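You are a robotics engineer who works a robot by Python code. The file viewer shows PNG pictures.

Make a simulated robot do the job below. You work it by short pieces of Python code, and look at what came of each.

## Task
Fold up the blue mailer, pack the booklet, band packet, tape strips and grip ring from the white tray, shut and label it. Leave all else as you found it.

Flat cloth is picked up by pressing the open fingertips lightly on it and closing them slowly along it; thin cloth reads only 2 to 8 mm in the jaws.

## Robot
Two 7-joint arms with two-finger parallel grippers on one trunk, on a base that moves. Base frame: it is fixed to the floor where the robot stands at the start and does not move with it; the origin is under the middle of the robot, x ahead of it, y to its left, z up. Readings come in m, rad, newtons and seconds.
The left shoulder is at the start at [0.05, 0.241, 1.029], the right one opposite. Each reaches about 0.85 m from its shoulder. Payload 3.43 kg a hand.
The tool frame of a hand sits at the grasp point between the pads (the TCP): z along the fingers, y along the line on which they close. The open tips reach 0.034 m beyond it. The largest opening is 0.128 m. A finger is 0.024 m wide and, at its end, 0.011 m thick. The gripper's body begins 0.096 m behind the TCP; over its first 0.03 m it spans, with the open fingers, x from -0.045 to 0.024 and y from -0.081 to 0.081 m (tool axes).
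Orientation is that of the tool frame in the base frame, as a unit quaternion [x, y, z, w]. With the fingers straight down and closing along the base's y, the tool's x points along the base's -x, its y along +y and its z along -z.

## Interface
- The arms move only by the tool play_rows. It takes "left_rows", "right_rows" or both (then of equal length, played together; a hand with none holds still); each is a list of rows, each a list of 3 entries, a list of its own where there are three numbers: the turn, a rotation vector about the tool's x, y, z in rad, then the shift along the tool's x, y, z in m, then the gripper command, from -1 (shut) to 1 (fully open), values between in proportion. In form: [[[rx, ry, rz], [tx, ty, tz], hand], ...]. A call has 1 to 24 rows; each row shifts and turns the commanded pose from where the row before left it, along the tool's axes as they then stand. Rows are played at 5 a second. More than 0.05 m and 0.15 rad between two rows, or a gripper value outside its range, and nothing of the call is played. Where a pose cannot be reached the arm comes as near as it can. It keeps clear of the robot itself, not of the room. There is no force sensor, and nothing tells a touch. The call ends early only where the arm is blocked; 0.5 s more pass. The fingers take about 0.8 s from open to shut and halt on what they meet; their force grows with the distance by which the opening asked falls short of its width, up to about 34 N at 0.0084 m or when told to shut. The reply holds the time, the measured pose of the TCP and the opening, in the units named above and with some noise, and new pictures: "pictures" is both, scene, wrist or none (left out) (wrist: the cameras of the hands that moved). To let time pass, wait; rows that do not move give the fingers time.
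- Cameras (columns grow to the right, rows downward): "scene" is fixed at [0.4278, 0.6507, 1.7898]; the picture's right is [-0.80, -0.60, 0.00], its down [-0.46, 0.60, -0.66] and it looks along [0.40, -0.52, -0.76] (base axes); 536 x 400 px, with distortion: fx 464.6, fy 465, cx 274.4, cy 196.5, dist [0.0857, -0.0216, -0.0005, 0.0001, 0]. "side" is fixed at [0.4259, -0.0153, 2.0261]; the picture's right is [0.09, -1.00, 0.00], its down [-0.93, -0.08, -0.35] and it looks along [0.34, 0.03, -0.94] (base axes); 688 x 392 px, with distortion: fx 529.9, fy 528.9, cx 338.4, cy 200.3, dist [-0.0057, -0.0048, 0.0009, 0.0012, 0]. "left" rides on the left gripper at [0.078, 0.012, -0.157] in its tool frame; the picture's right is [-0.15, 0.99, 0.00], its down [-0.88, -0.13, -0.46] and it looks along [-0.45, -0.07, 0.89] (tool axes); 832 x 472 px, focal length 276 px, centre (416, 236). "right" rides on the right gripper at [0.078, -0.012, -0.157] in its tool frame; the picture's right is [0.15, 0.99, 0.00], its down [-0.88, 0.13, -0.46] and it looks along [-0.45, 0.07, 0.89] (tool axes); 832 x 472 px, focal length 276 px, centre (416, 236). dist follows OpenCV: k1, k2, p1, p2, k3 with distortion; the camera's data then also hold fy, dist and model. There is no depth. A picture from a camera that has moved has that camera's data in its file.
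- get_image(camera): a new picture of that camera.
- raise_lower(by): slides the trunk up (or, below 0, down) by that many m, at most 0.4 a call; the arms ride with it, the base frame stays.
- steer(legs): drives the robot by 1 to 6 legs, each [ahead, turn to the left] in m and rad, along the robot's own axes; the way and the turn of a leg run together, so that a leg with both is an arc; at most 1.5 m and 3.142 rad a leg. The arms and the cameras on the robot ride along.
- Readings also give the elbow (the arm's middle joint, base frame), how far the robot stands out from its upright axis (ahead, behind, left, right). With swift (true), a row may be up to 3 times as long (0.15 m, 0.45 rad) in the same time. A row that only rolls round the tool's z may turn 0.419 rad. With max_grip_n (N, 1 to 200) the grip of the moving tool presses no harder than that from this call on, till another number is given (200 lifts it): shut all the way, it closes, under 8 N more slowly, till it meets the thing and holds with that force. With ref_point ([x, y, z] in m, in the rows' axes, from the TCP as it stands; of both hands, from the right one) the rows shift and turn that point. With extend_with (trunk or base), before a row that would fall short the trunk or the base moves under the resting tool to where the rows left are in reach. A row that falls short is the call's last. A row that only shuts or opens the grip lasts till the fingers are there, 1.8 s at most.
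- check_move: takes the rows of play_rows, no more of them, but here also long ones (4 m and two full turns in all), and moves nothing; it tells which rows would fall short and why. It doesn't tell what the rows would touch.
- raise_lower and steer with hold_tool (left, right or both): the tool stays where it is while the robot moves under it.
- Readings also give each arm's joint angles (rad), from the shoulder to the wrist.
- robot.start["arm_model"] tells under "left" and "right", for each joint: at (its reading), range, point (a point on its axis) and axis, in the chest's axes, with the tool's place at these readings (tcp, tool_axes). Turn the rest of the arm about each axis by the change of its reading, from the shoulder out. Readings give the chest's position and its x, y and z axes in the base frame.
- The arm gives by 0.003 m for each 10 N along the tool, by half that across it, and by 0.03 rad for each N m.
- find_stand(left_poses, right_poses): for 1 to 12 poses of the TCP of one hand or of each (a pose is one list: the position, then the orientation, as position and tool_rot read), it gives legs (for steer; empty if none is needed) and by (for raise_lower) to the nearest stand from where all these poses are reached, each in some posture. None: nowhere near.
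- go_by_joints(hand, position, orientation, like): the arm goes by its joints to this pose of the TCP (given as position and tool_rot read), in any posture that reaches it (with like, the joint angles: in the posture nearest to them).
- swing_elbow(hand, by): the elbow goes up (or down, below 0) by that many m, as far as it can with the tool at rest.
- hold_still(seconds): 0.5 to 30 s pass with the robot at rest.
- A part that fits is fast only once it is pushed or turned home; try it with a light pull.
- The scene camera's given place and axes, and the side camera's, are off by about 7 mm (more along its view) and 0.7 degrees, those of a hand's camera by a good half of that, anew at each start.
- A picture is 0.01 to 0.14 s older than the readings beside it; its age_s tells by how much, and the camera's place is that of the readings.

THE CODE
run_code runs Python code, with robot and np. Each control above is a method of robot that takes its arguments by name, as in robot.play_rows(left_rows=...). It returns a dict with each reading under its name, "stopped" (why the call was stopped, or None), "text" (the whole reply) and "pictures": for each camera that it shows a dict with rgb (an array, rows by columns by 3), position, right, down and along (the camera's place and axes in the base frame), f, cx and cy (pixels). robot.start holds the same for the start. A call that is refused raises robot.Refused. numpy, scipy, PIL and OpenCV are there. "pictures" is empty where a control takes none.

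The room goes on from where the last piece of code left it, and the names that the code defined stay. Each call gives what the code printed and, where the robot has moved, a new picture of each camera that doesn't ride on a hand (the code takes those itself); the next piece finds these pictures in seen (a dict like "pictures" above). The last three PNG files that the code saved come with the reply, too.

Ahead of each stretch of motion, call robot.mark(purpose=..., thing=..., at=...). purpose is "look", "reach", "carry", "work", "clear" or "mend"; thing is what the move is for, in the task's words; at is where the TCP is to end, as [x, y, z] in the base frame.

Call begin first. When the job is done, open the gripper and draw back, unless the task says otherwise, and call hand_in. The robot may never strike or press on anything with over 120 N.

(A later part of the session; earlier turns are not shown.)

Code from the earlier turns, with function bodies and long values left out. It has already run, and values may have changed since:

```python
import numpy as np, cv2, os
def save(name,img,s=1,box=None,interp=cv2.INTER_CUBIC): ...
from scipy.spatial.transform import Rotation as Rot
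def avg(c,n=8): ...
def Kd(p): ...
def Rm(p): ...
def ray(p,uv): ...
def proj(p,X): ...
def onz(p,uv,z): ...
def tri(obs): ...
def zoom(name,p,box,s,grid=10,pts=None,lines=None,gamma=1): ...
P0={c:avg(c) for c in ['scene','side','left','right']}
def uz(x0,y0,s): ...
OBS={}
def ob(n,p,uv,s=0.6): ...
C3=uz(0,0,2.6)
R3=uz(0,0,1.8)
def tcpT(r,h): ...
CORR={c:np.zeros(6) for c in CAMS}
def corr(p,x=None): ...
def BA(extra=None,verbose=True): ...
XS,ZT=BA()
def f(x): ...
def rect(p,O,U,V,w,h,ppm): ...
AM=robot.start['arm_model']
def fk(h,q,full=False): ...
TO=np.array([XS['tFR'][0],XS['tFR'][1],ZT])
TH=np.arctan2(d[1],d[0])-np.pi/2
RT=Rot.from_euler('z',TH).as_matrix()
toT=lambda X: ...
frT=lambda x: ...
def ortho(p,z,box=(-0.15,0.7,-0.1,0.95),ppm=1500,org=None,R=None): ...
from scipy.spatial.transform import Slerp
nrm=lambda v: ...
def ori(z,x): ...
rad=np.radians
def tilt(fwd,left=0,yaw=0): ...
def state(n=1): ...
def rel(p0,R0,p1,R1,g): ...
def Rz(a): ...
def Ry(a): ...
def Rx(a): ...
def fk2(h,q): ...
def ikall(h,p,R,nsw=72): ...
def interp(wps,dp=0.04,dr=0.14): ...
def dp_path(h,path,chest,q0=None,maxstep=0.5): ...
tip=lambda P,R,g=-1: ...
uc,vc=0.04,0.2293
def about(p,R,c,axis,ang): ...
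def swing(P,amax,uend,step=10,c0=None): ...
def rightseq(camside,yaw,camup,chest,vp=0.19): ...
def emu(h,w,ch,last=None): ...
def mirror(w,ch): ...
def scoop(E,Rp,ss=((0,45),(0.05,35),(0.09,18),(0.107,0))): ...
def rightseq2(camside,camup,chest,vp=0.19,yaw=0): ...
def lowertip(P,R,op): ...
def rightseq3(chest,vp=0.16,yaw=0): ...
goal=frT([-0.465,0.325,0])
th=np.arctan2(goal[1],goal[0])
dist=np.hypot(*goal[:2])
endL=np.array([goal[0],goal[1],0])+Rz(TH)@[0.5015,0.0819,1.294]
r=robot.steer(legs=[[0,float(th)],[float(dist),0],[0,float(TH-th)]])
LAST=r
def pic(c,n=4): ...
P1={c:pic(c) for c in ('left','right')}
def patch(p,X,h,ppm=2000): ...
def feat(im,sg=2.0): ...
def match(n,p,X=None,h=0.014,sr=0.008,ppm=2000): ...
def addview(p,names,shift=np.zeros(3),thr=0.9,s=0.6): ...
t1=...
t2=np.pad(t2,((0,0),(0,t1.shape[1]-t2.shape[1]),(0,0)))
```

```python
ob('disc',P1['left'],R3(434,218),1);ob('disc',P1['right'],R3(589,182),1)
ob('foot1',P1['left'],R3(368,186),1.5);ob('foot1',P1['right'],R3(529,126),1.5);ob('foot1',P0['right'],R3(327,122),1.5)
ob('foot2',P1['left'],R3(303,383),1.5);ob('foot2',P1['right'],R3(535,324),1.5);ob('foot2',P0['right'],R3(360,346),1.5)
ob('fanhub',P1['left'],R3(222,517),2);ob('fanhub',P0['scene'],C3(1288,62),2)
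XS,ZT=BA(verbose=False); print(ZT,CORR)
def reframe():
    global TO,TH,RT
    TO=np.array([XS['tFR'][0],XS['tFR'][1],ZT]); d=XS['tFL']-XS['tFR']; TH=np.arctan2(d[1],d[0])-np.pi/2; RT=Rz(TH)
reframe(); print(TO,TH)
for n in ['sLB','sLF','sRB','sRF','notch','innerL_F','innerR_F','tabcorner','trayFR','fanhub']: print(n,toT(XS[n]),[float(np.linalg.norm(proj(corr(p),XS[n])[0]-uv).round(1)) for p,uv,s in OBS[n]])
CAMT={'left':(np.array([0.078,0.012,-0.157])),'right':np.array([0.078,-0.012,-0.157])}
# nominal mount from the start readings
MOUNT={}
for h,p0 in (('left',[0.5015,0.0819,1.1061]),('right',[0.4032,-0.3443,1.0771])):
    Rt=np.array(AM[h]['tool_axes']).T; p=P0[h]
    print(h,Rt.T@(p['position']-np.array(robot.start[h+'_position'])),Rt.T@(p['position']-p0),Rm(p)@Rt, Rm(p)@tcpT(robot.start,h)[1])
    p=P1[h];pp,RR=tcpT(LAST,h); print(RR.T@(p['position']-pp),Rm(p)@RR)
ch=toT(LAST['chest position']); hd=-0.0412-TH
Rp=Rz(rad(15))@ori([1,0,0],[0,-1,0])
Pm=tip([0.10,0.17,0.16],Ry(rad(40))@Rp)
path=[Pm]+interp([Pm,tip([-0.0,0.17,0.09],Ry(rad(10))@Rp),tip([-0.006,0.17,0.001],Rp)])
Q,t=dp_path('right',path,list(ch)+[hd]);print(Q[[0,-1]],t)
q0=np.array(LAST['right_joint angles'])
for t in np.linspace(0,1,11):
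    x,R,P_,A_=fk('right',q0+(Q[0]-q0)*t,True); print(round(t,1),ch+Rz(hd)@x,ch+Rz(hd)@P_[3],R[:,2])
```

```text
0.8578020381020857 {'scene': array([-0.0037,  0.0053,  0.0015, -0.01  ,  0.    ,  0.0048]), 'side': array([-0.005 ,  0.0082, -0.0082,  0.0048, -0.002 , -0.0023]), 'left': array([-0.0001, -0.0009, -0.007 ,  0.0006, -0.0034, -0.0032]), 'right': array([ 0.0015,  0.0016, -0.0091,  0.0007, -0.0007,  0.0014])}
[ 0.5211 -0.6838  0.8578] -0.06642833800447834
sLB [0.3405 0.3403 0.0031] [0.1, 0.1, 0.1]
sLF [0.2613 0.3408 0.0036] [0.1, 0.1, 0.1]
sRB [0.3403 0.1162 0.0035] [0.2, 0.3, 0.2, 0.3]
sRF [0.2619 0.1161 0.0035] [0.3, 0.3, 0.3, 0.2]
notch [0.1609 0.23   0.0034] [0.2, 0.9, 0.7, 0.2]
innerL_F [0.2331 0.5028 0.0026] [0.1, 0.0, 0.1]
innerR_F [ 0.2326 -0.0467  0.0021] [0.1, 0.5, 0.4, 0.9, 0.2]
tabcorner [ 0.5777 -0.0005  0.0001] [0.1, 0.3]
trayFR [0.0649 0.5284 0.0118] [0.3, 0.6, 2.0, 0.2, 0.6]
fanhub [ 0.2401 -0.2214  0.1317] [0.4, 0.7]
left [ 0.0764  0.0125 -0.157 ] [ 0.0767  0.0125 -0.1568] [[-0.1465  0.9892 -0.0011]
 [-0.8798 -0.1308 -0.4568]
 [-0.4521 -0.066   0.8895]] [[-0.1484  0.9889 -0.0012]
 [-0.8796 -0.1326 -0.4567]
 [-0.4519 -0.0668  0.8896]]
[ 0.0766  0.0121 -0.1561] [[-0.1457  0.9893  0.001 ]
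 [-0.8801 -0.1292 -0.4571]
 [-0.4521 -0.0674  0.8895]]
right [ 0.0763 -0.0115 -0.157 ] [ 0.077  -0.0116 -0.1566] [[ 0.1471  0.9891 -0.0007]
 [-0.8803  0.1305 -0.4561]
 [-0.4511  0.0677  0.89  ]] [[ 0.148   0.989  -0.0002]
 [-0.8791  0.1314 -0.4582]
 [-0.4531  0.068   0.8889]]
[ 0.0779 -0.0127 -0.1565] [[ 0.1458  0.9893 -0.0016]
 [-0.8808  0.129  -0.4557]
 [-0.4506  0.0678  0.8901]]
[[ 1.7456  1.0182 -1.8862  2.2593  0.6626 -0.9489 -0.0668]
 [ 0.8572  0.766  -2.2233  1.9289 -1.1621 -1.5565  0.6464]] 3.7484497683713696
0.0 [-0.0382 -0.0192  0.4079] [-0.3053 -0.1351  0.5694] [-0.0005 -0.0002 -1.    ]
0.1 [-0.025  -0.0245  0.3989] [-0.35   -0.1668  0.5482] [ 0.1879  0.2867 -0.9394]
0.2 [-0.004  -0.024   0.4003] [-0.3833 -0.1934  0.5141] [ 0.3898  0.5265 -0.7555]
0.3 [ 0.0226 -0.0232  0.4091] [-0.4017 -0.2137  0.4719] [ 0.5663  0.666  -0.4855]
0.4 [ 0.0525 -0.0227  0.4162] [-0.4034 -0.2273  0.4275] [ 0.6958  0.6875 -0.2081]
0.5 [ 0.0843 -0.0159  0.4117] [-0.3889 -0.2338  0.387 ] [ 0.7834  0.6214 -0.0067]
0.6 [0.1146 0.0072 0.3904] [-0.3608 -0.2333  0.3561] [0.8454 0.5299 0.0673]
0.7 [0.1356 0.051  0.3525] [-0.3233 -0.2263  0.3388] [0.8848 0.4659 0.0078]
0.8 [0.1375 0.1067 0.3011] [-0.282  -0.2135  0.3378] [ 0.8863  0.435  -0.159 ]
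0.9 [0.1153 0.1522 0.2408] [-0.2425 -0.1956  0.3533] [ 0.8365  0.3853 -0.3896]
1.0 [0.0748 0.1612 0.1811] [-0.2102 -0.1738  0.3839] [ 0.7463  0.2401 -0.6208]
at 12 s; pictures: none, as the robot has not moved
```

```python
from scipy.interpolate import PchipInterpolator
CMD={}; GR={'left':1.0,'right':1.0}
def meas(h,r=None):
    p,R=tcpT(r or LAST,h); return toT(p),RT.T@R
def sync(h): CMD[h]=tcpT(LAST,h)
def cur(h): return (toT(CMD[h][0]),RT.T@CMD[h][1],GR[h])
def mkrows(h,path):
    p,R=CMD[h];rows=[]
    for P,Q,g in path:
        P=frT(P);Q=RT@Q;rows.append(rel(p,R,P,Q,np.clip(g,-1,1)));p,R=P,Q
    return rows
def flow(h,wps,dp=0.045,dr=0.14,n=None,start=None):
    "smooth path through the waypoints"
    w=[start or cur(h)]+list(wps)
    seg=[max(np.linalg.norm(b[0]-a[0])/dp,Rot.from_matrix(a[1].T@b[1]).magnitude()/dr,1e-3) for a,b in zip(w[:-1],w[1:])]
    s=np.r_[0,np.cumsum(seg)]
    f=PchipInterpolator(s,np.array([x[0] for x in w])); sl=Slerp(s,Rot.from_matrix([x[1] for x in w]))
    ss=np.linspace(0,s[-1],400); P_=f(ss); R_=sl(ss)
    d=np.maximum(np.linalg.norm(np.diff(P_,axis=0),axis=1)/dp,(R_[:-1].inv()*R_[1:]).magnitude()/dr)+1e-9
    c=np.r_[0,np.cumsum(d)]; N=max(int(np.ceil(c[-1]-1e-3)),n or 1)
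    t=np.interp(np.linspace(0,c[-1],N+1)[1:],c,ss); t[-1]=s[-1]
    return [(f(x),sl(x).as_matrix(),float(np.interp(x,s,[y[2] for y in w]))) for x in t]
def lin(h,wps,dp=0.045,dr=0.14,start=None): return interp([start or cur(h)]+list(wps),dp,dr)
def pad(h,path,n): return path+[path[-1] if path else cur(h)]*(n-len(path))
def chk(left=None,right=None):
    n=max(len(left or []),len(right or [])); kw={}
    idx=list(range(n)) if n<=24 else sorted(set(np.linspace(0,n-1,24).round().astype(int)))
    for h,p in (('left',left),('right',right)):
        if p: p=pad(h,p,n); kw[h+'_rows']=mkrows(h,[p[i] for i in idx])
    t=robot.check_move(**kw)['text']; print('check(%d rows):'%n,t[:420]); return 'every row is in reach' in t and 'fall short' not in t
def report(hs=('left','right')):
    for h in hs:
        p,R=meas(h); c=cur(h)
        print(h,'tcp',p,'tip',p+0.034*R[:,2],'err mm',((p-c[0])*1000).round(1),'rot',(Rot.from_matrix(R@c[1].T).as_rotvec()).round(3),'open',LAST[h+'_opening'],'q',LAST[h+'_joint angles'])
def play(left=None,right=None,**kw):
    global LAST
    n=max(len(left or []),len(right or [])); P_={h:pad(h,p,n) for h,p in (('left',left),('right',right)) if p}
    k=int(np.ceil(n/24)); cuts=np.linspace(0,n,k+1).round().astype(int)
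    for a,b in zip(cuts[:-1],cuts[1:]):
        r=robot.play_rows(**{h+'_rows':mkrows(h,p[a:b]) for h,p in P_.items()},**kw); LAST=r
        for h,p in P_.items(): CMD[h]=(frT(p[b-1][0]),RT@p[b-1][1]); GR[h]=float(np.clip(p[b-1][2],-1,1))
        extra=[l for l in r['text'].split('\n') if not l.startswith(('time','left_','right_','trunk travel','robot x','stands out','chest'))]
        if r['stopped'] or extra: print('NOTE',r['stopped'],extra)
        if r['stopped']: report(P_); return False
    print('t',r['time'],'chest',toT(r['chest position'])); report(P_); return True
def mark(purpose,thing,pose): robot.mark(purpose=purpose,thing=thing,at=frT(pose[0]).round(3).tolist())
gop=lambda op:op/0.064-1
sync('left');sync('right')
Qa=ikall('right',Rz(hd).T@(Pm[0]-ch),Rz(hd).T@Pm[1]); like=Qa[np.argmin(np.abs(Qa-[1.4,0.9,-1.5,2.26,0.6,-1.2,0]).sum(1))];print(like)
mark('reach','blue mailer',tip([-0.006,0.17,0.001],Rp))
LAST=robot.go_by_joints(hand='right',position=frT(Pm[0]).tolist(),orientation=Rot.from_matrix(RT@Pm[1]).as_quat().tolist(),like=like.tolist())
print(LAST['text']); CMD['right']=(frT(Pm[0]),RT@Pm[1]); report()
P2={c:pic(c) for c in ('left','right')}
zoom('b.png',P2['right'],(0,0,832,472),1.8,40)
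```

```text
[ 1.4462  1.0412 -1.5496  2.2593  0.6738 -1.0483 -0.2161]
time: 16.2
left_position: [0.5965, -0.277, 1.2936]
left_tool_rot: [0.02, 1.0, 0.0, -0.001]
left_opening: 0.128
left_joint angles: [2.178, 0.141, -1.58, 0.864, 2.005, -2.009, 0.817]
left_elbow: [0.4063, -0.0826, 1.3939]
right_position: [0.6068, -0.5271, 1.0396]
right_tool_rot: [0.656, -0.618, 0.223, -0.373]
right_opening: 0.128
right_joint angles: [1.447, 1.045, -1.557, 2.258, 0.672, -1.04, -0.218]
right_elbow: [0.2941, -0.8478, 1.1946]
trunk travel left (down, up): [-0.387, 0.014]
robot x, y, heading: [0.0945, -0.3416, -0.038]
stands out: [0.596, 0.28, 0.328, 0.557]
chest position: [0.0935, -0.3378, 1.2176]
chest axes: [[0.9992, -0.0409, 0.0], [0.0409, 0.9992, 0.0], [0.0, 0.0, 1.0]]
left tcp [0.0482 0.4109 0.4358] tip [0.0481 0.4109 0.4018] err mm [ 0.1  0.3 -0.2] rot [0.    0.    0.002] open 0.128 q [2.178, 0.141, -1.58, 0.864, 2.005, -2.009, 0.817]
right tcp [0.0751 0.162  0.1818] tip [0.1001 0.171  0.1606] err mm [0.3 0.8 0.7] rot [0.001 0.003 0.005] open 0.128 q [1.447, 1.045, -1.557, 2.258, 0.672, -1.04, -0.218]
at 16 s; pictures: scene, side, b.png
```

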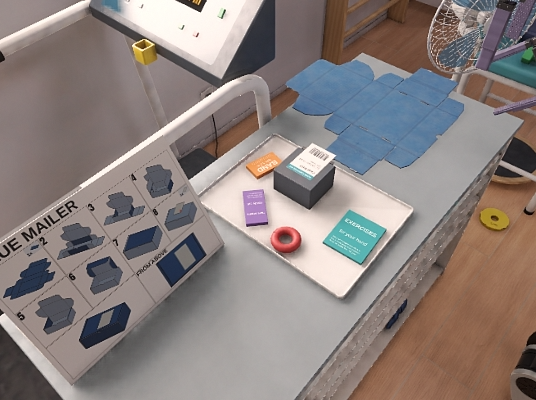

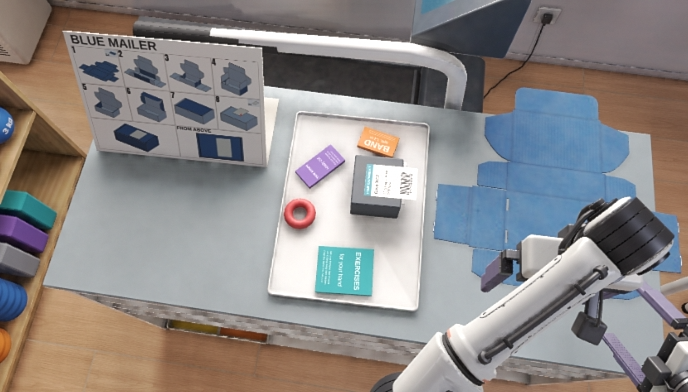

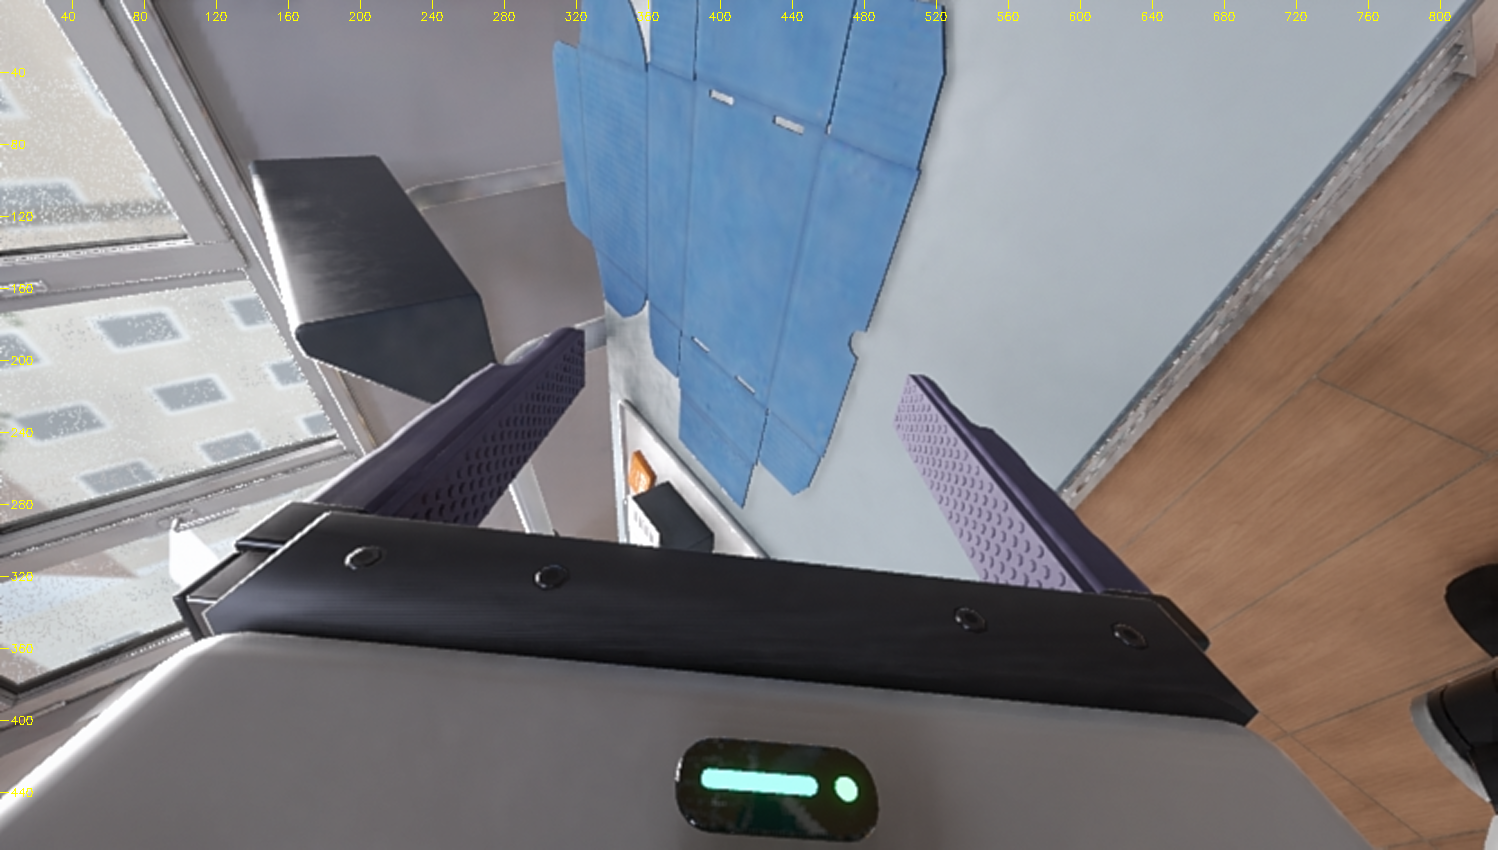

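```python
t1=addview(P2['right'],['sRB','sRF','sLB','sLF','FR','notch','FearR_tip','FearL_tip','innerL_F','frontwallR'],thr=0.85)
save('a.png',t1,2)
XS,ZT=BA(verbose=False); print(ZT,CORR); reframe(); print(TO,TH)
for n in ['sLB','sLF','sRB','sRF','notch','innerL_F','innerR_F','tabcorner','trayFR']: print(n,toT(XS[n]),[float(np.linalg.norm(proj(corr(p),XS[n])[0]-uv).round(1)) for p,uv,s in OBS[n]])
print('edge',[toT(onz(corr(P2['right']),R3(*a),ZT)) for a in [(1452,20),(1230,290),(1075,478)]])
def edgepress(P,R,op):
    "pose whose lowest fingertip edge (x side) is at P"
    x=R[:,0]*(1 if R[2,0]<0 else -1)
    return tip(np.array(P)-0.012*x,R,gop(op))
Lh=edgepress([0.283,0.282,0.025],tilt(50),0.06)
pl_=flow('left',[tip([0.17,0.33,0.19],tilt(28),gop(.09)),Lh])
Pr=tip([-0.012,0.17,0.002],Rp,gop(0.05))
pr_=flow('right',[tip([0.01,0.17,0.10],Ry(rad(12))@Rp,gop(.07)),tip([-0.014,0.17,0.05],Ry(rad(3))@Rp,gop(.055)),Pr])
print(len(pl_),len(pr_)); ok=chk(pl_,pr_)
for p,R,g in pr_: print((p+0.034*R[:,2]-np.sign(R[2,1])*R[:,1]*((g+1)*0.032+0.011)).round(3))
```

```text
sRB [401.  53.] 0.95 [3.5 4. ]
sRF [438.   68.1] 0.94 [4.  3.5]
sLB [389.4 191.1] 0.96 [3.5 7. ]
sLF [414.  213.2] 0.94 [4.  5.5]
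FR [457.9  73.4] 0.75 [5.  4.5]
notch [472.7 187.8] 0.98 [2.5 2.5]
FearR_tip [526.3  11.2] 0.2 [-1.5  8. ]
FearL_tip [440.3 274.5] 0.99 [4.5 8. ]
innerL_F [412.4 281.3] 0.94 [3.5 8. ]
frontwallR [510.8  94.6] 0.99 [2.5 3.5]
0.8594019075587072 {'scene': array([-0.0032,  0.0053,  0.0018, -0.0102, -0.0003,  0.0034]), 'side': array([-0.0042,  0.0091, -0.008 ,  0.0041, -0.0028, -0.0038]), 'left': array([-0.0003, -0.0016, -0.0069,  0.0019, -0.0034, -0.0052]), 'right': array([ 0.0012,  0.001 , -0.009 ,  0.0024, -0.0002, -0.0002])}
[ 0.5206 -0.6819  0.8594] -0.06605862680217878
sLB [0.3396 0.3408 0.0038] [0.2, 0.2, 0.2, 0.4]
sLF [0.2613 0.3406 0.0037] [0.1, 0.1, 0.1, 0.1]
sRB [0.3399 0.1165 0.0033] [0.2, 0.3, 0.2, 0.3, 0.2]
sRF [0.262  0.116  0.0034] [0.4, 0.2, 0.4, 0.1, 0.2]
notch [0.1614 0.2291 0.0022] [0.1, 0.8, 0.9, 0.4, 0.1]
innerL_F [0.2328 0.5028 0.0031] [0.1, 0.1, 0.2, 0.1]
innerR_F [ 0.2326 -0.0466  0.0019] [0.1, 0.5, 0.4, 0.9, 0.2]
tabcorner [ 0.5772 -0.0001  0.0001] [0.1, 0.3]
trayFR [0.0648 0.5282 0.0122] [0.3, 0.6, 1.9, 0.2, 0.6]
edge [array([0.001 , 0.0267, 0.    ]), array([-0.0009,  0.1105,  0.    ]), array([-0.0032,  0.2215,  0.    ])]
11 6
check(11 rows): every row is in reach
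[0.035 0.169 0.094]
[0.02  0.17  0.081]
[0.007 0.17  0.064]
[-0.008  0.17   0.041]
[-0.016  0.17   0.007]
[-0.012  0.17  -0.034]
at 16 s; pictures: scene, side, a.png
```

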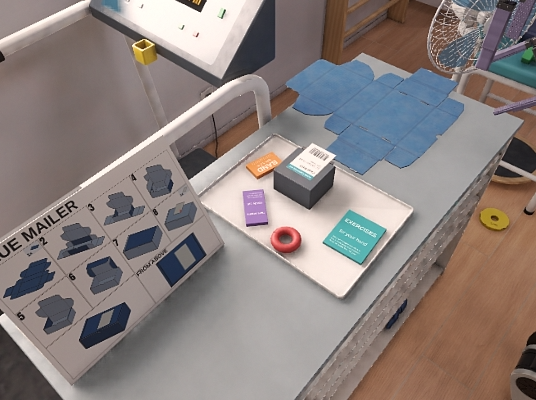

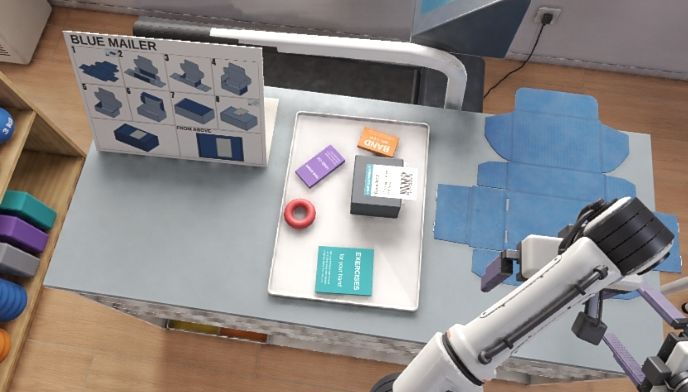

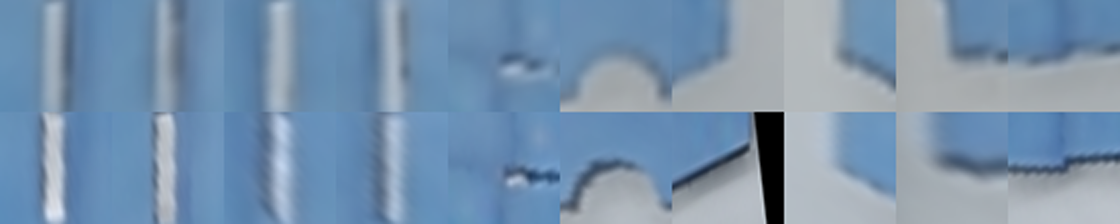

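```python
Pr=tip([-0.016,0.17,0.002],Rp,gop(0.05))
pl_=flow('left',[tip([0.17,0.33,0.19],tilt(28),gop(.09)),Lh])
pr_=flow('right',[tip([0.0,0.17,0.10],Ry(rad(12))@Rp,gop(.07)),tip([-0.019,0.17,0.05],Ry(rad(3))@Rp,gop(.055)),Pr],n=len(pl_))
if chk(pl_,pr_):
    mark('reach','blue mailer',Lh); play(pl_,pr_)
    P3={c:pic(c) for c in ('left','right')}
    zoom('a.png',P3['left'],(0,0,832,472),1.8,40);zoom('b.png',P3['right'],(0,0,832,472),1.8,40)
```

```text
check(11 rows): right hand would fall short: row 4, 5 (row 4: joint 4 at its end (1 is at the shoulder); short by 0.017 m and 0.07 rad; another posture of the arm reaches the last pose; with extend_with the robot looks for a place from which the rows are in reach)
at 16 s; pictures: scene, side
```

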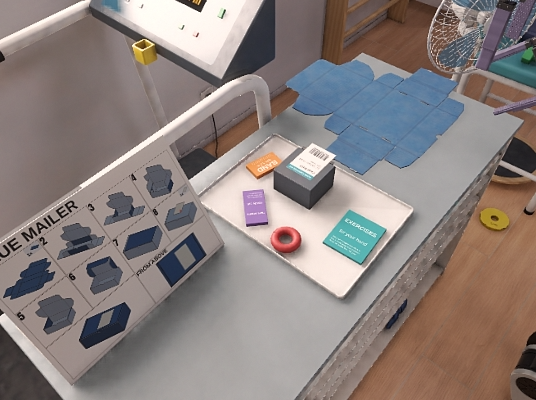

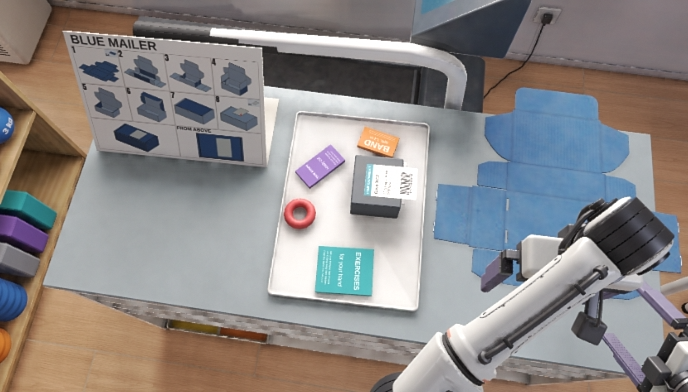

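```python
pr_=flow('right',[tip([0.04,0.17,0.095],Ry(rad(10))@Rp,gop(.07)),tip([-0.016,0.17,0.055],Ry(rad(1))@Rp,gop(.055)),Pr],n=len(pl_))
ok=chk(pl_,pr_)
Pp=tip([-0.007,0.17,0.002],Rp)
s=swing(Pp,110,0.025,step=14)
w=[pr_[3],pr_[7],Pp]+s+s[-2::-2]+[Pp]
for a,ph in [(0,0),(30,3),(60,12),(90,24),(115,32)]:
    w.append(lowertip([uc-0.0745-0.05*np.cos(rad(a)),0.17,0.05*np.sin(rad(a))],Ry(rad(ph))@Rp,0.05))
print(len(w)); chk(right=w)
```

```text
check(11 rows): every row is in reach
21
check(21 rows): right hand would fall short: row 20 (row 20: joint 4 at its end (1 is at the shoulder); short by 0.006 m and 0.035 rad; another posture of the arm reaches the last pose; with extend_with the robot looks for a place from which the rows are in reach)
at 16 s; pictures: scene, side
```

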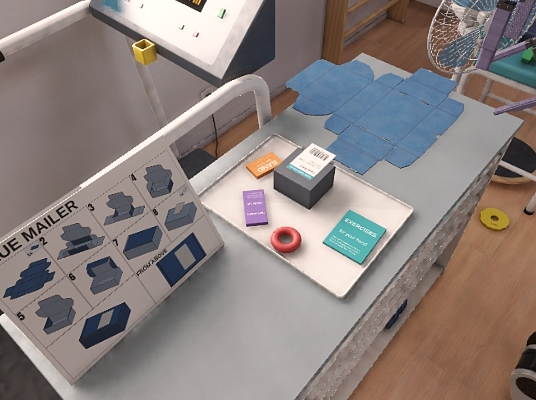

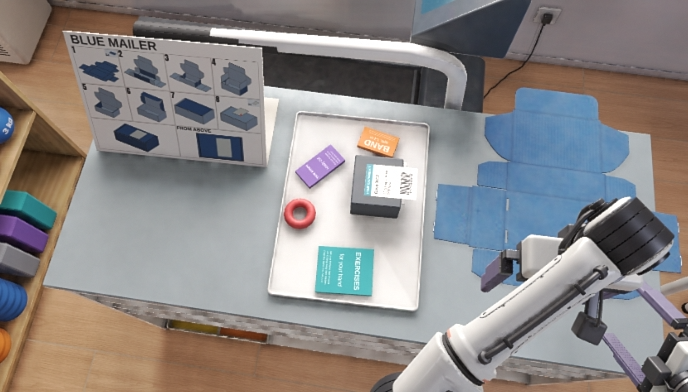

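```python
mark('reach','blue mailer',Lh); play(pl_,pr_)
P3={c:pic(c) for c in ('left','right')}
zoom('a.png',P3['left'],(0,0,832,472),1.8,40);zoom('b.png',P3['right'],(0,0,832,472),1.8,40)
```

```text
NOTE None ["left joints allow a turn about the tool's z of: [2.967, -2.094]", "right joints allow a turn about the tool's z of: [2.443, -3.665]"]
t 19.3 chest [-0.4492  0.3138  0.3561]
left tcp [0.265  0.2852 0.0526] tip [0.291  0.2851 0.0307] err mm [ 0.3  3.2 -3.4] rot [-0.004  0.003 -0.002] open 0.0601 q [1.494, -0.197, -2.136, 0.771, 0.935, -0.777, 1.499]
right tcp [-0.0502  0.1622  0.0003] tip [-0.0173  0.1709  0.0003] err mm [-1.3  1.  -1.7] rot [-0.003  0.    -0.002] open 0.055 q [0.578, 0.864, -1.892, 1.955, -1.306, -1.382, 0.55]
at 19 s; pictures: scene, side, a.png, b.png
```

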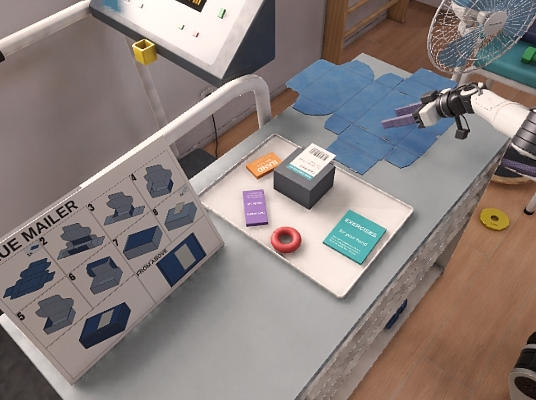

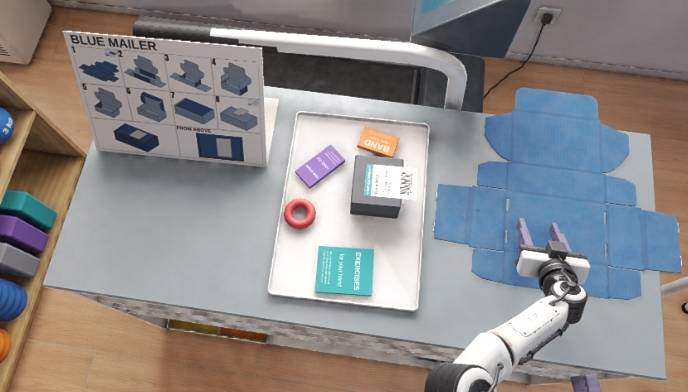

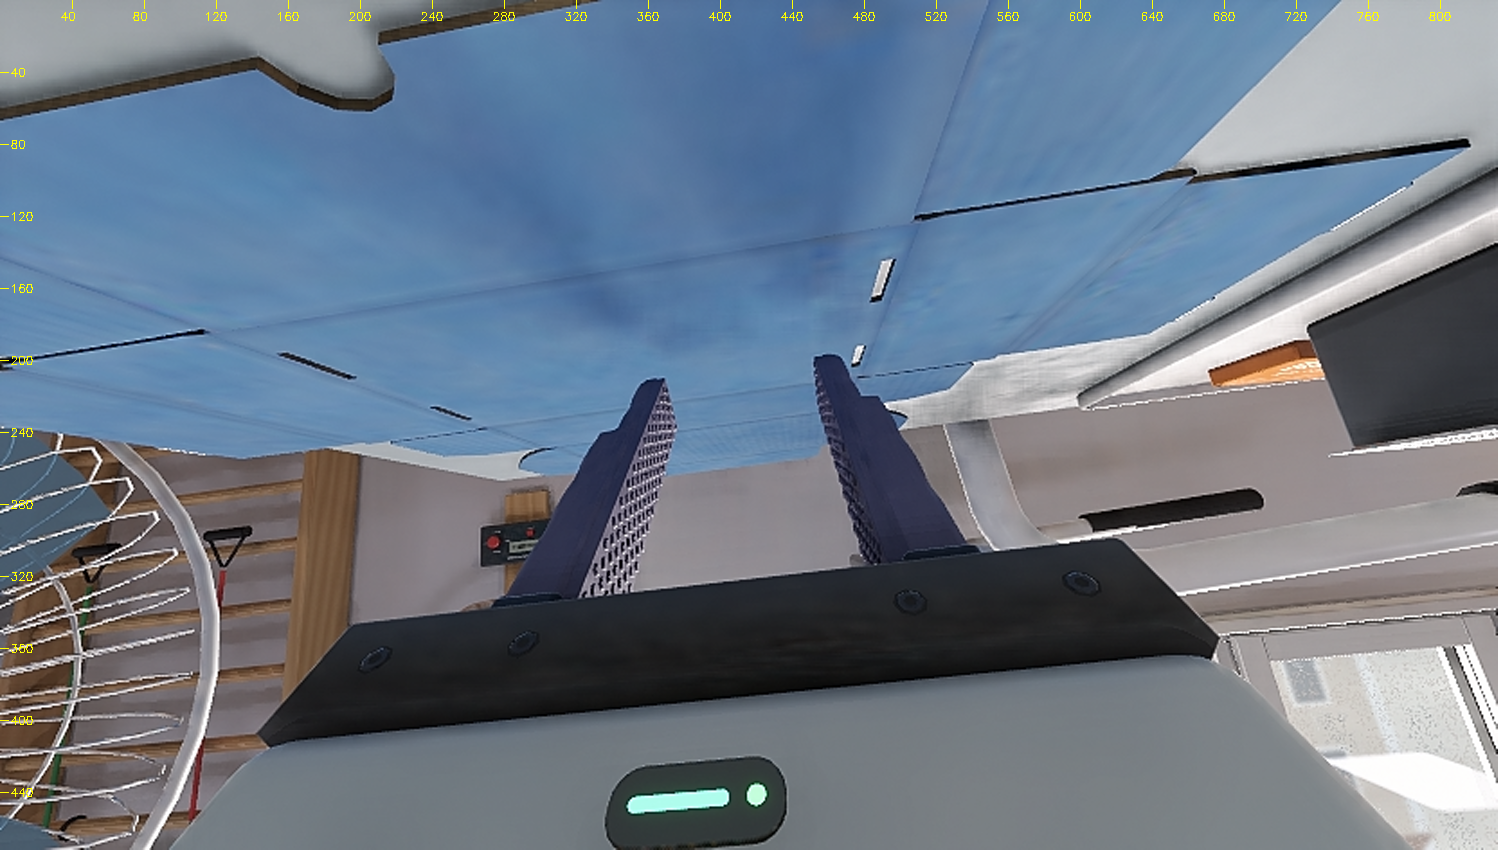

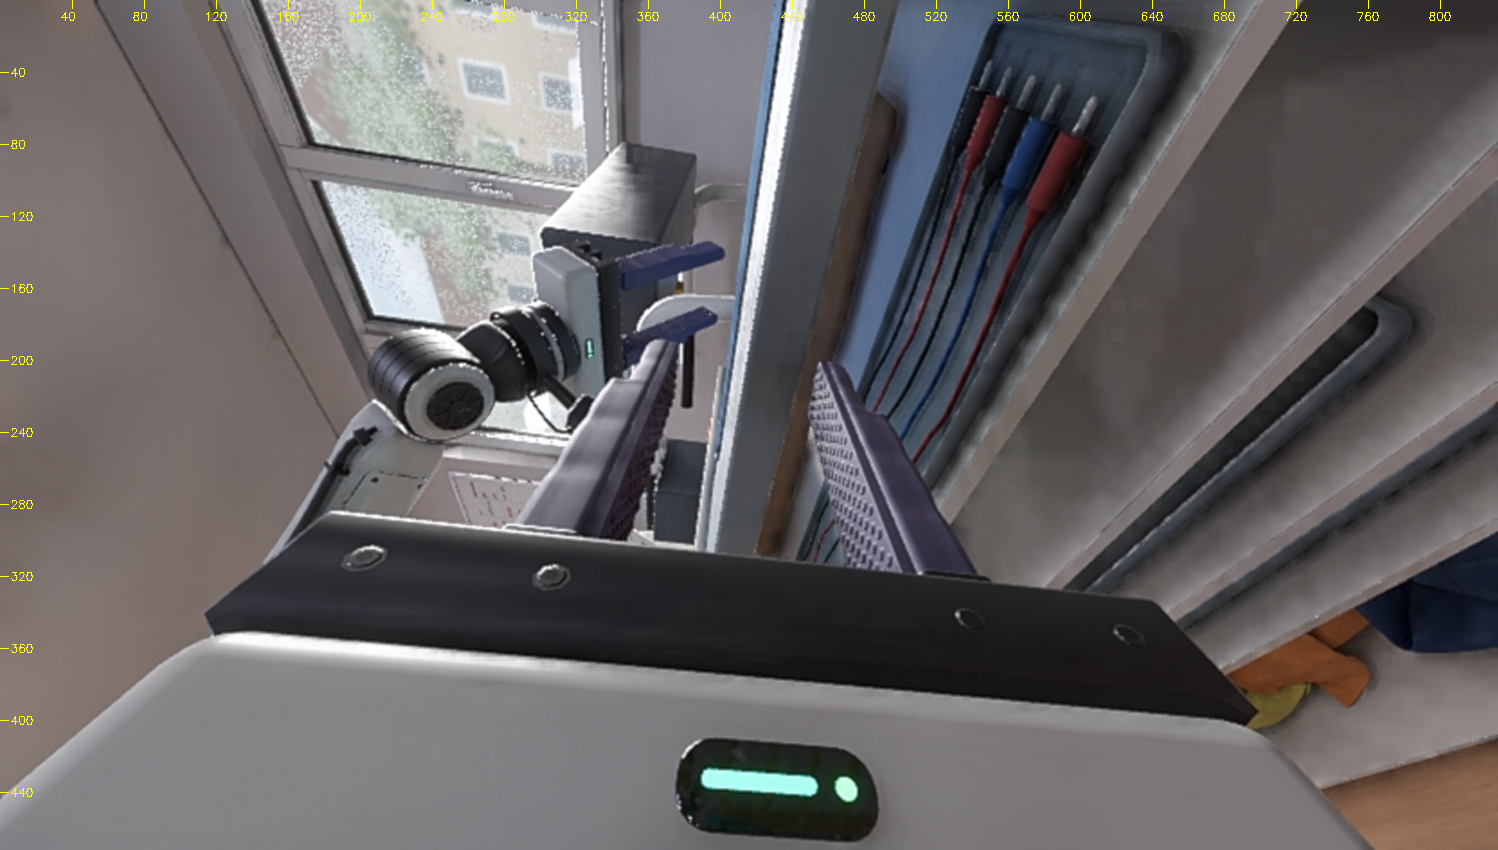

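```python
for n,uv in {'sLF':(883,281),'sLB':(859,355.5),'sRF':(320,366),'sRB':(452,412.5)}.items(): ob(n,P3['left'],R3(*uv),0.7)
XS,ZT=BA(verbose=False); print(ZT,CORR); reframe(); print(TO,TH)
for n in ['sLB','sLF','sRB','sRF','notch']: print(n,toT(XS[n]),XS[n][2],[float(np.linalg.norm(proj(corr(p),XS[n])[0]-uv).round(1)) for p,uv,s in OBS[n]])
zb=np.mean([XS[n][2] for n in ['sLB','sLF','sRB','sRF']]);print('board top',zb)
save('a.png',ortho(corr(P3['left']),zb-ZT,(0.13,0.42,0.08,0.53),3000))
pr3=corr(P3['right'])
zoom('b.png',pr3,(330,0,520,320),4,20,lines=[proj(pr3,[frT([0,v,0]) for v in (0.1,0.15,0.2,0.3,0.5)])])
for h in ('left','right'):
    p=P3[h];pp,RR=tcpT(LAST,h); print(RR.T@(p['position']-pp),Rm(p)@RR)
```

```text
0.8576569913195321 {'scene': array([-0.0012,  0.0087,  0.0044, -0.0068, -0.0009,  0.004 ]), 'side': array([-0.0036,  0.0129, -0.0047,  0.0069, -0.0029, -0.0027]), 'left': array([ 0.0014, -0.0072, -0.0048, -0.0005, -0.0046, -0.0047]), 'right': array([ 0.0036, -0.0018, -0.0067,  0.0016, -0.0007,  0.0019])}
[ 0.5229 -0.681   0.8577] -0.06223285979839699
sLB [0.3393 0.3413 0.0042] 0.861904388087307 [0.3, 0.2, 0.7, 0.4, 0.4]
sLF [0.2609 0.3409 0.0042] 0.8618278442270936 [0.1, 0.1, 0.4, 0.2, 0.2]
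sRB [0.3404 0.1167 0.0032] 0.8608384176344649 [0.1, 0.3, 0.3, 0.4, 0.1, 0.2]
sRF [0.2627 0.1162 0.003 ] 0.8606786620976067 [0.6, 0.1, 0.6, 0.2, 0.2, 0.2]
notch [0.1612 0.2291 0.0025] 0.8602043175834283 [0.2, 0.8, 0.6, 0.1, 0.1]
board top 0.8613123280116181
[ 0.0781  0.0125 -0.1552] [[-0.1476  0.9891 -0.0009]
 [-0.8794 -0.1317 -0.4576]
 [-0.4527 -0.0667  0.8892]]
[ 0.0785 -0.0118 -0.1558] [[ 0.1485  0.9889 -0.0003]
 [-0.8802  0.1319 -0.4557]
 [-0.4506  0.068   0.8902]]
at 19 s; pictures: a.png, b.png
```

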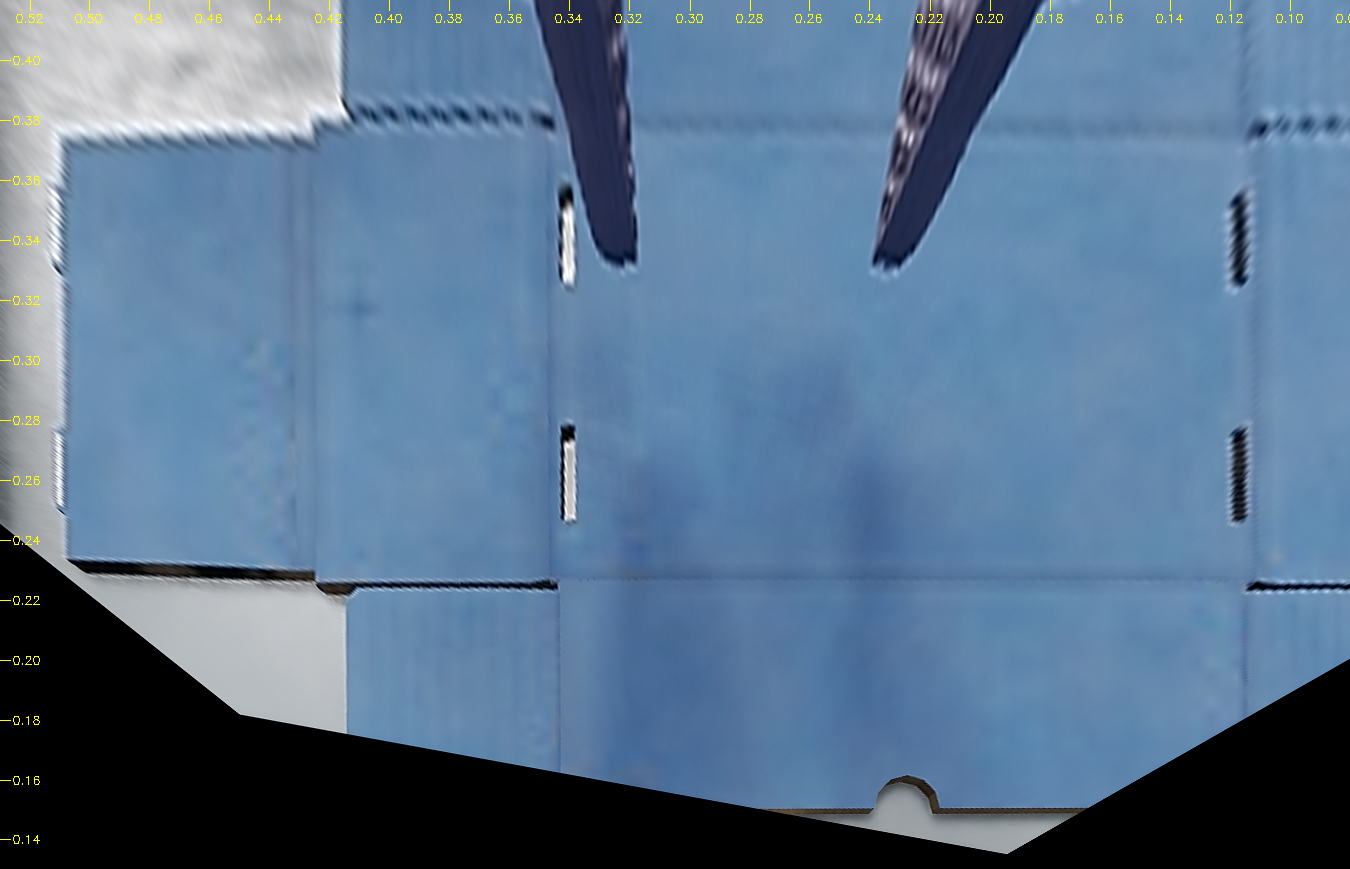

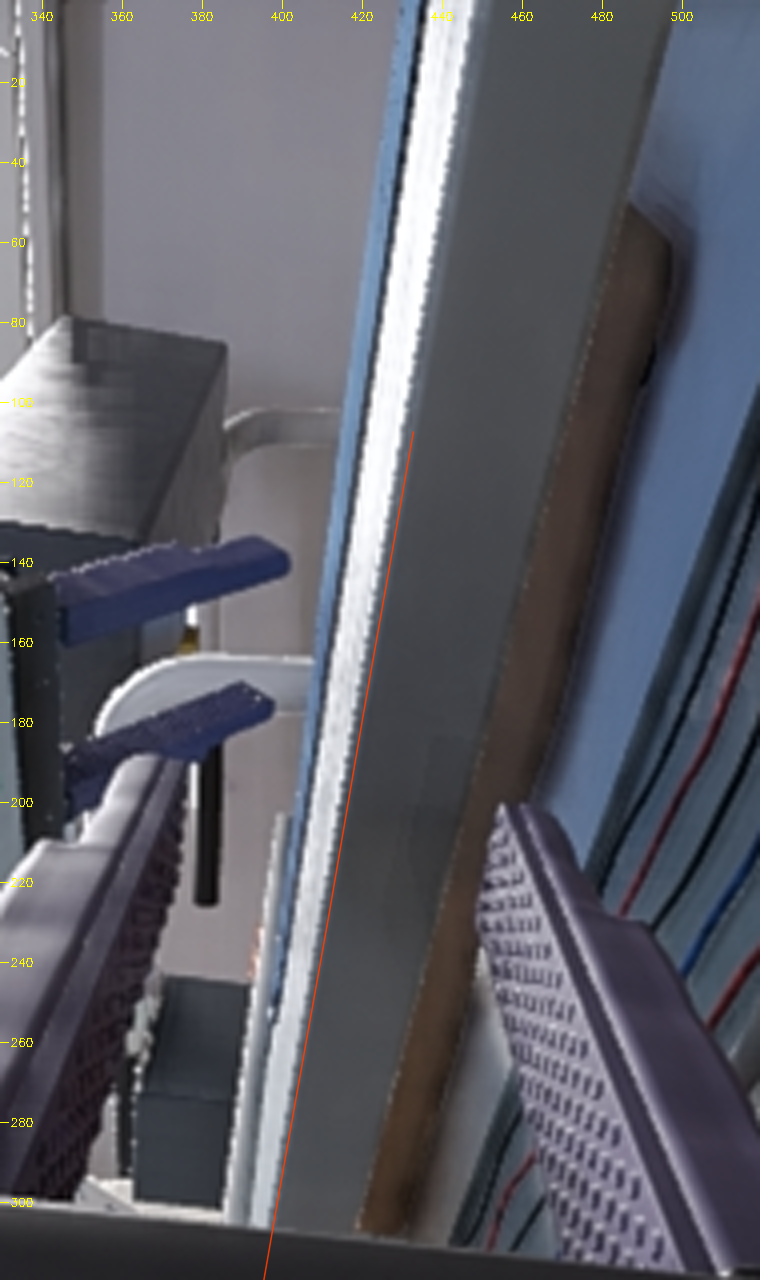

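```python
ZT=0.859; TO[2]=ZT; TB=0.0024
MC={'left':(np.array([0.0775,0.0122,-0.1565]),np.array([[-0.1468,0.9892,0.0],[-0.8798,-0.1305,-0.4569],[-0.452,-0.067,0.8895]])),
    'right':(np.array([0.0775,-0.0122,-0.1565]),np.array([[0.1468,0.9892,0.0],[-0.8798,0.1305,-0.4569],[-0.452,0.067,0.8895]]))}
def campose(h,p):
    t,Mc=MC[h]; R=Rot.from_matrix(Rm(p).T@Mc).as_matrix(); return np.array(p['position'])-R@t,R
def resync(h):
    p=robot.get_image(camera=h)['pictures'][h]; a,Ra=campose(h,p); b,Rb=tcpT(LAST,h)
    CMD[h]=((a+b)/2,Rot.from_matrix([Ra,Rb]).mean().as_matrix()); print(h,'cam-reading mm',((a-b)*1000).round(1))
resync('left');resync('right')
print(cur('left'),cur('right'))
Lp=edgepress([0.283,0.284,TB-0.0035],tilt(50),0.06)
mark('reach','blue mailer',Lp)
play(lin('left',[edgepress([0.283,0.284,TB+0.004],tilt(50),0.06)])+lin('left',[Lp],dp=0.004,start=edgepress([0.283,0.284,TB+0.004],tilt(50),0.06)))
P4={c:pic(c) for c in ('left','right')}
print((toT(campose('left',P4['left'])[0])-cur('left')[0])*1000)
zoom('a.png',P4['left'],(250,100,600,330),4,20)
```

```text
left cam-reading mm [ 0.7  0.3 -1.2]
right cam-reading mm [ 1.  -1.  -0.6]
(array([0.2641, 0.2833, 0.0524]), array([[-0.6444,  0.0057,  0.7647],
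       [ 0.0012,  1.    , -0.0064],
       [-0.7647, -0.0032, -0.6444]]), -0.0625) (array([-0.0513,  0.1609,  0.0004]), array([[ 0.2521, -0.0004,  0.9677],
       [-0.9677, -0.004 ,  0.2521],
       [ 0.0037, -1.    , -0.0014]]), -0.21875)
NOTE None ["left joints allow a turn about the tool's z of: [2.967, -1.92]"]
t 20.1 chest [-0.4506  0.3157  0.356 ]
left tcp [0.2656 0.2837 0.035 ] tip [0.2918 0.2837 0.0134] err mm [ 0.9 -0.3  5.1] rot [ 0.    -0.008  0.   ] open 0.0601 q [1.424, -0.211, -2.091, 0.705, 0.859, -0.777, 1.489]
[ 1.3808 -0.2978  4.9357]
at 20 s; pictures: scene, side, a.png
```

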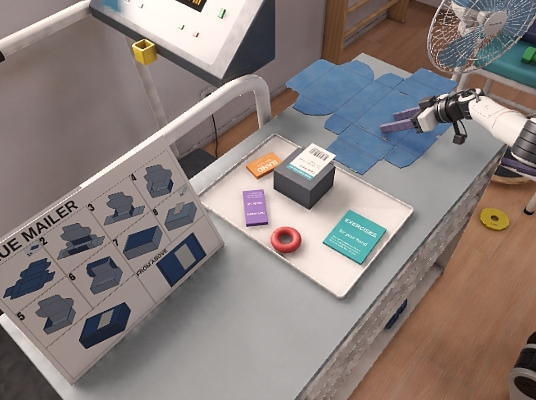

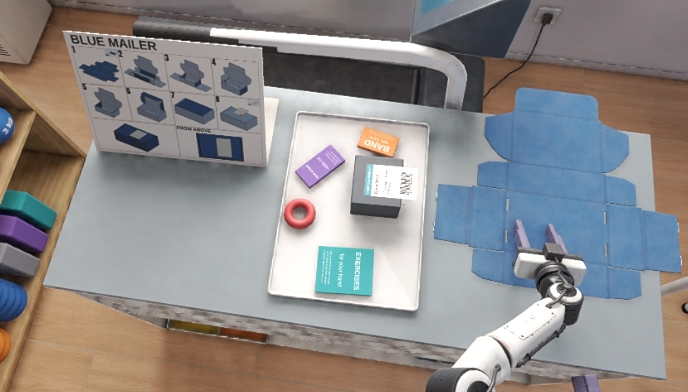

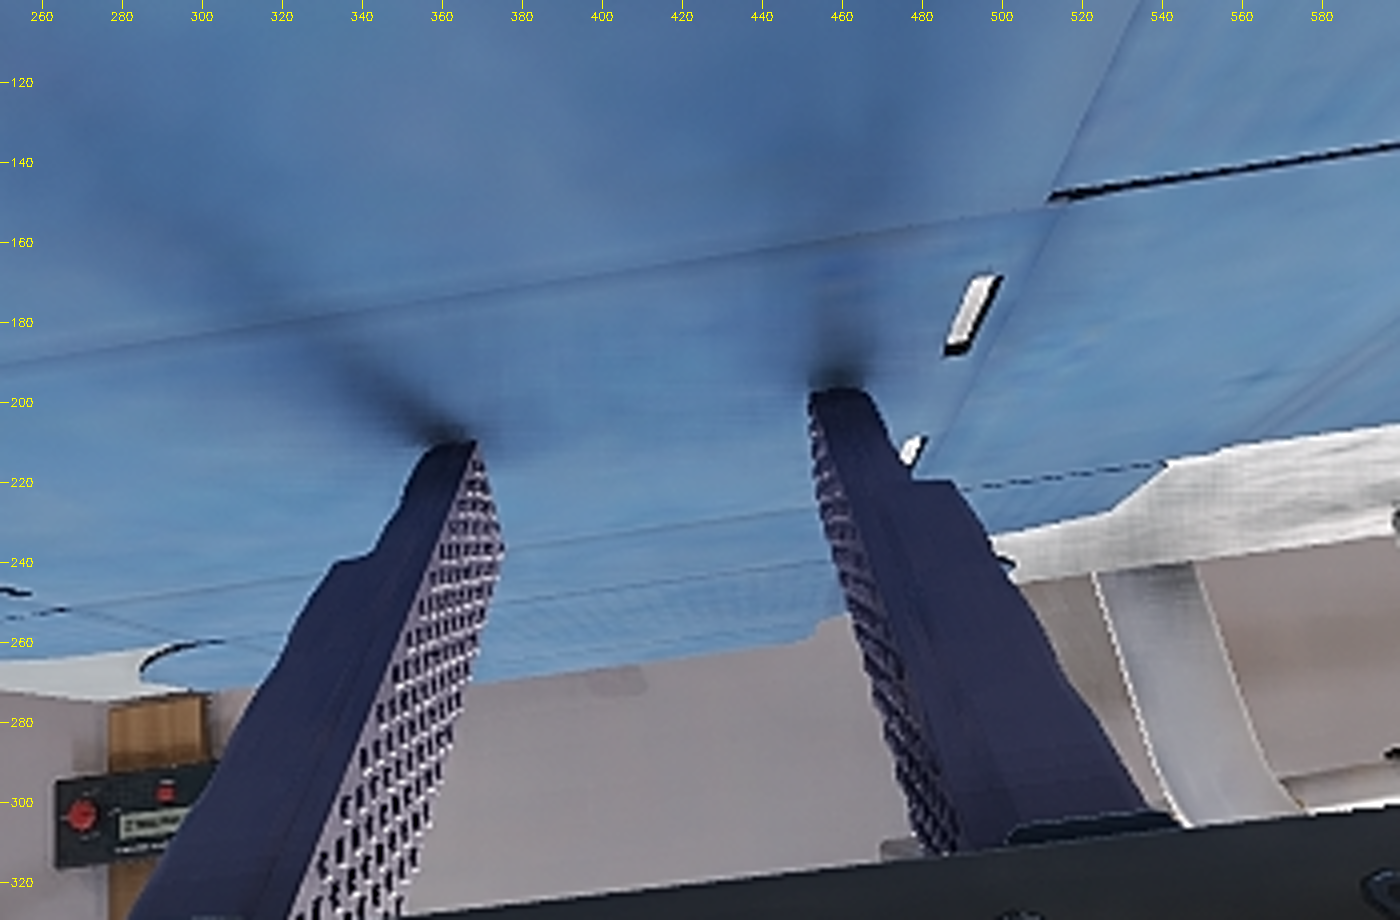

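```python
ZT=0.8605; TO[2]=ZT
def pullpose(t): return edgepress([0.283-0.2615*t,0.284-0.004*t,TB-0.003],tilt(50-20*t),0.06)
allp=[pullpose(t) for t in np.linspace(0,1,14)[1:]]
chk(allp)
mark('work','blue mailer',allp[-1])
play(allp[:5])
Ps=pic('side'); save('a.png',ortho(corr(Ps),TB,(-0.15,0.7,-0.08,0.6),1400))
```

```text
check(13 rows): every row is in reach
NOTE None ["left joints allow a turn about the tool's z of: [2.967, -2.269]"]
t 21.5 chest [-0.4502  0.3157  0.3544]
left tcp [0.1671 0.2783 0.0382] tip [0.1902 0.2785 0.0132] err mm [-1.3 -4.1  5.6] rot [ 0.005 -0.007 -0.   ] open 0.0601 q [1.538, -0.049, -2.023, 1.244, 0.848, -1.047, 1.66]
at 21 s; pictures: scene, side, a.png
```

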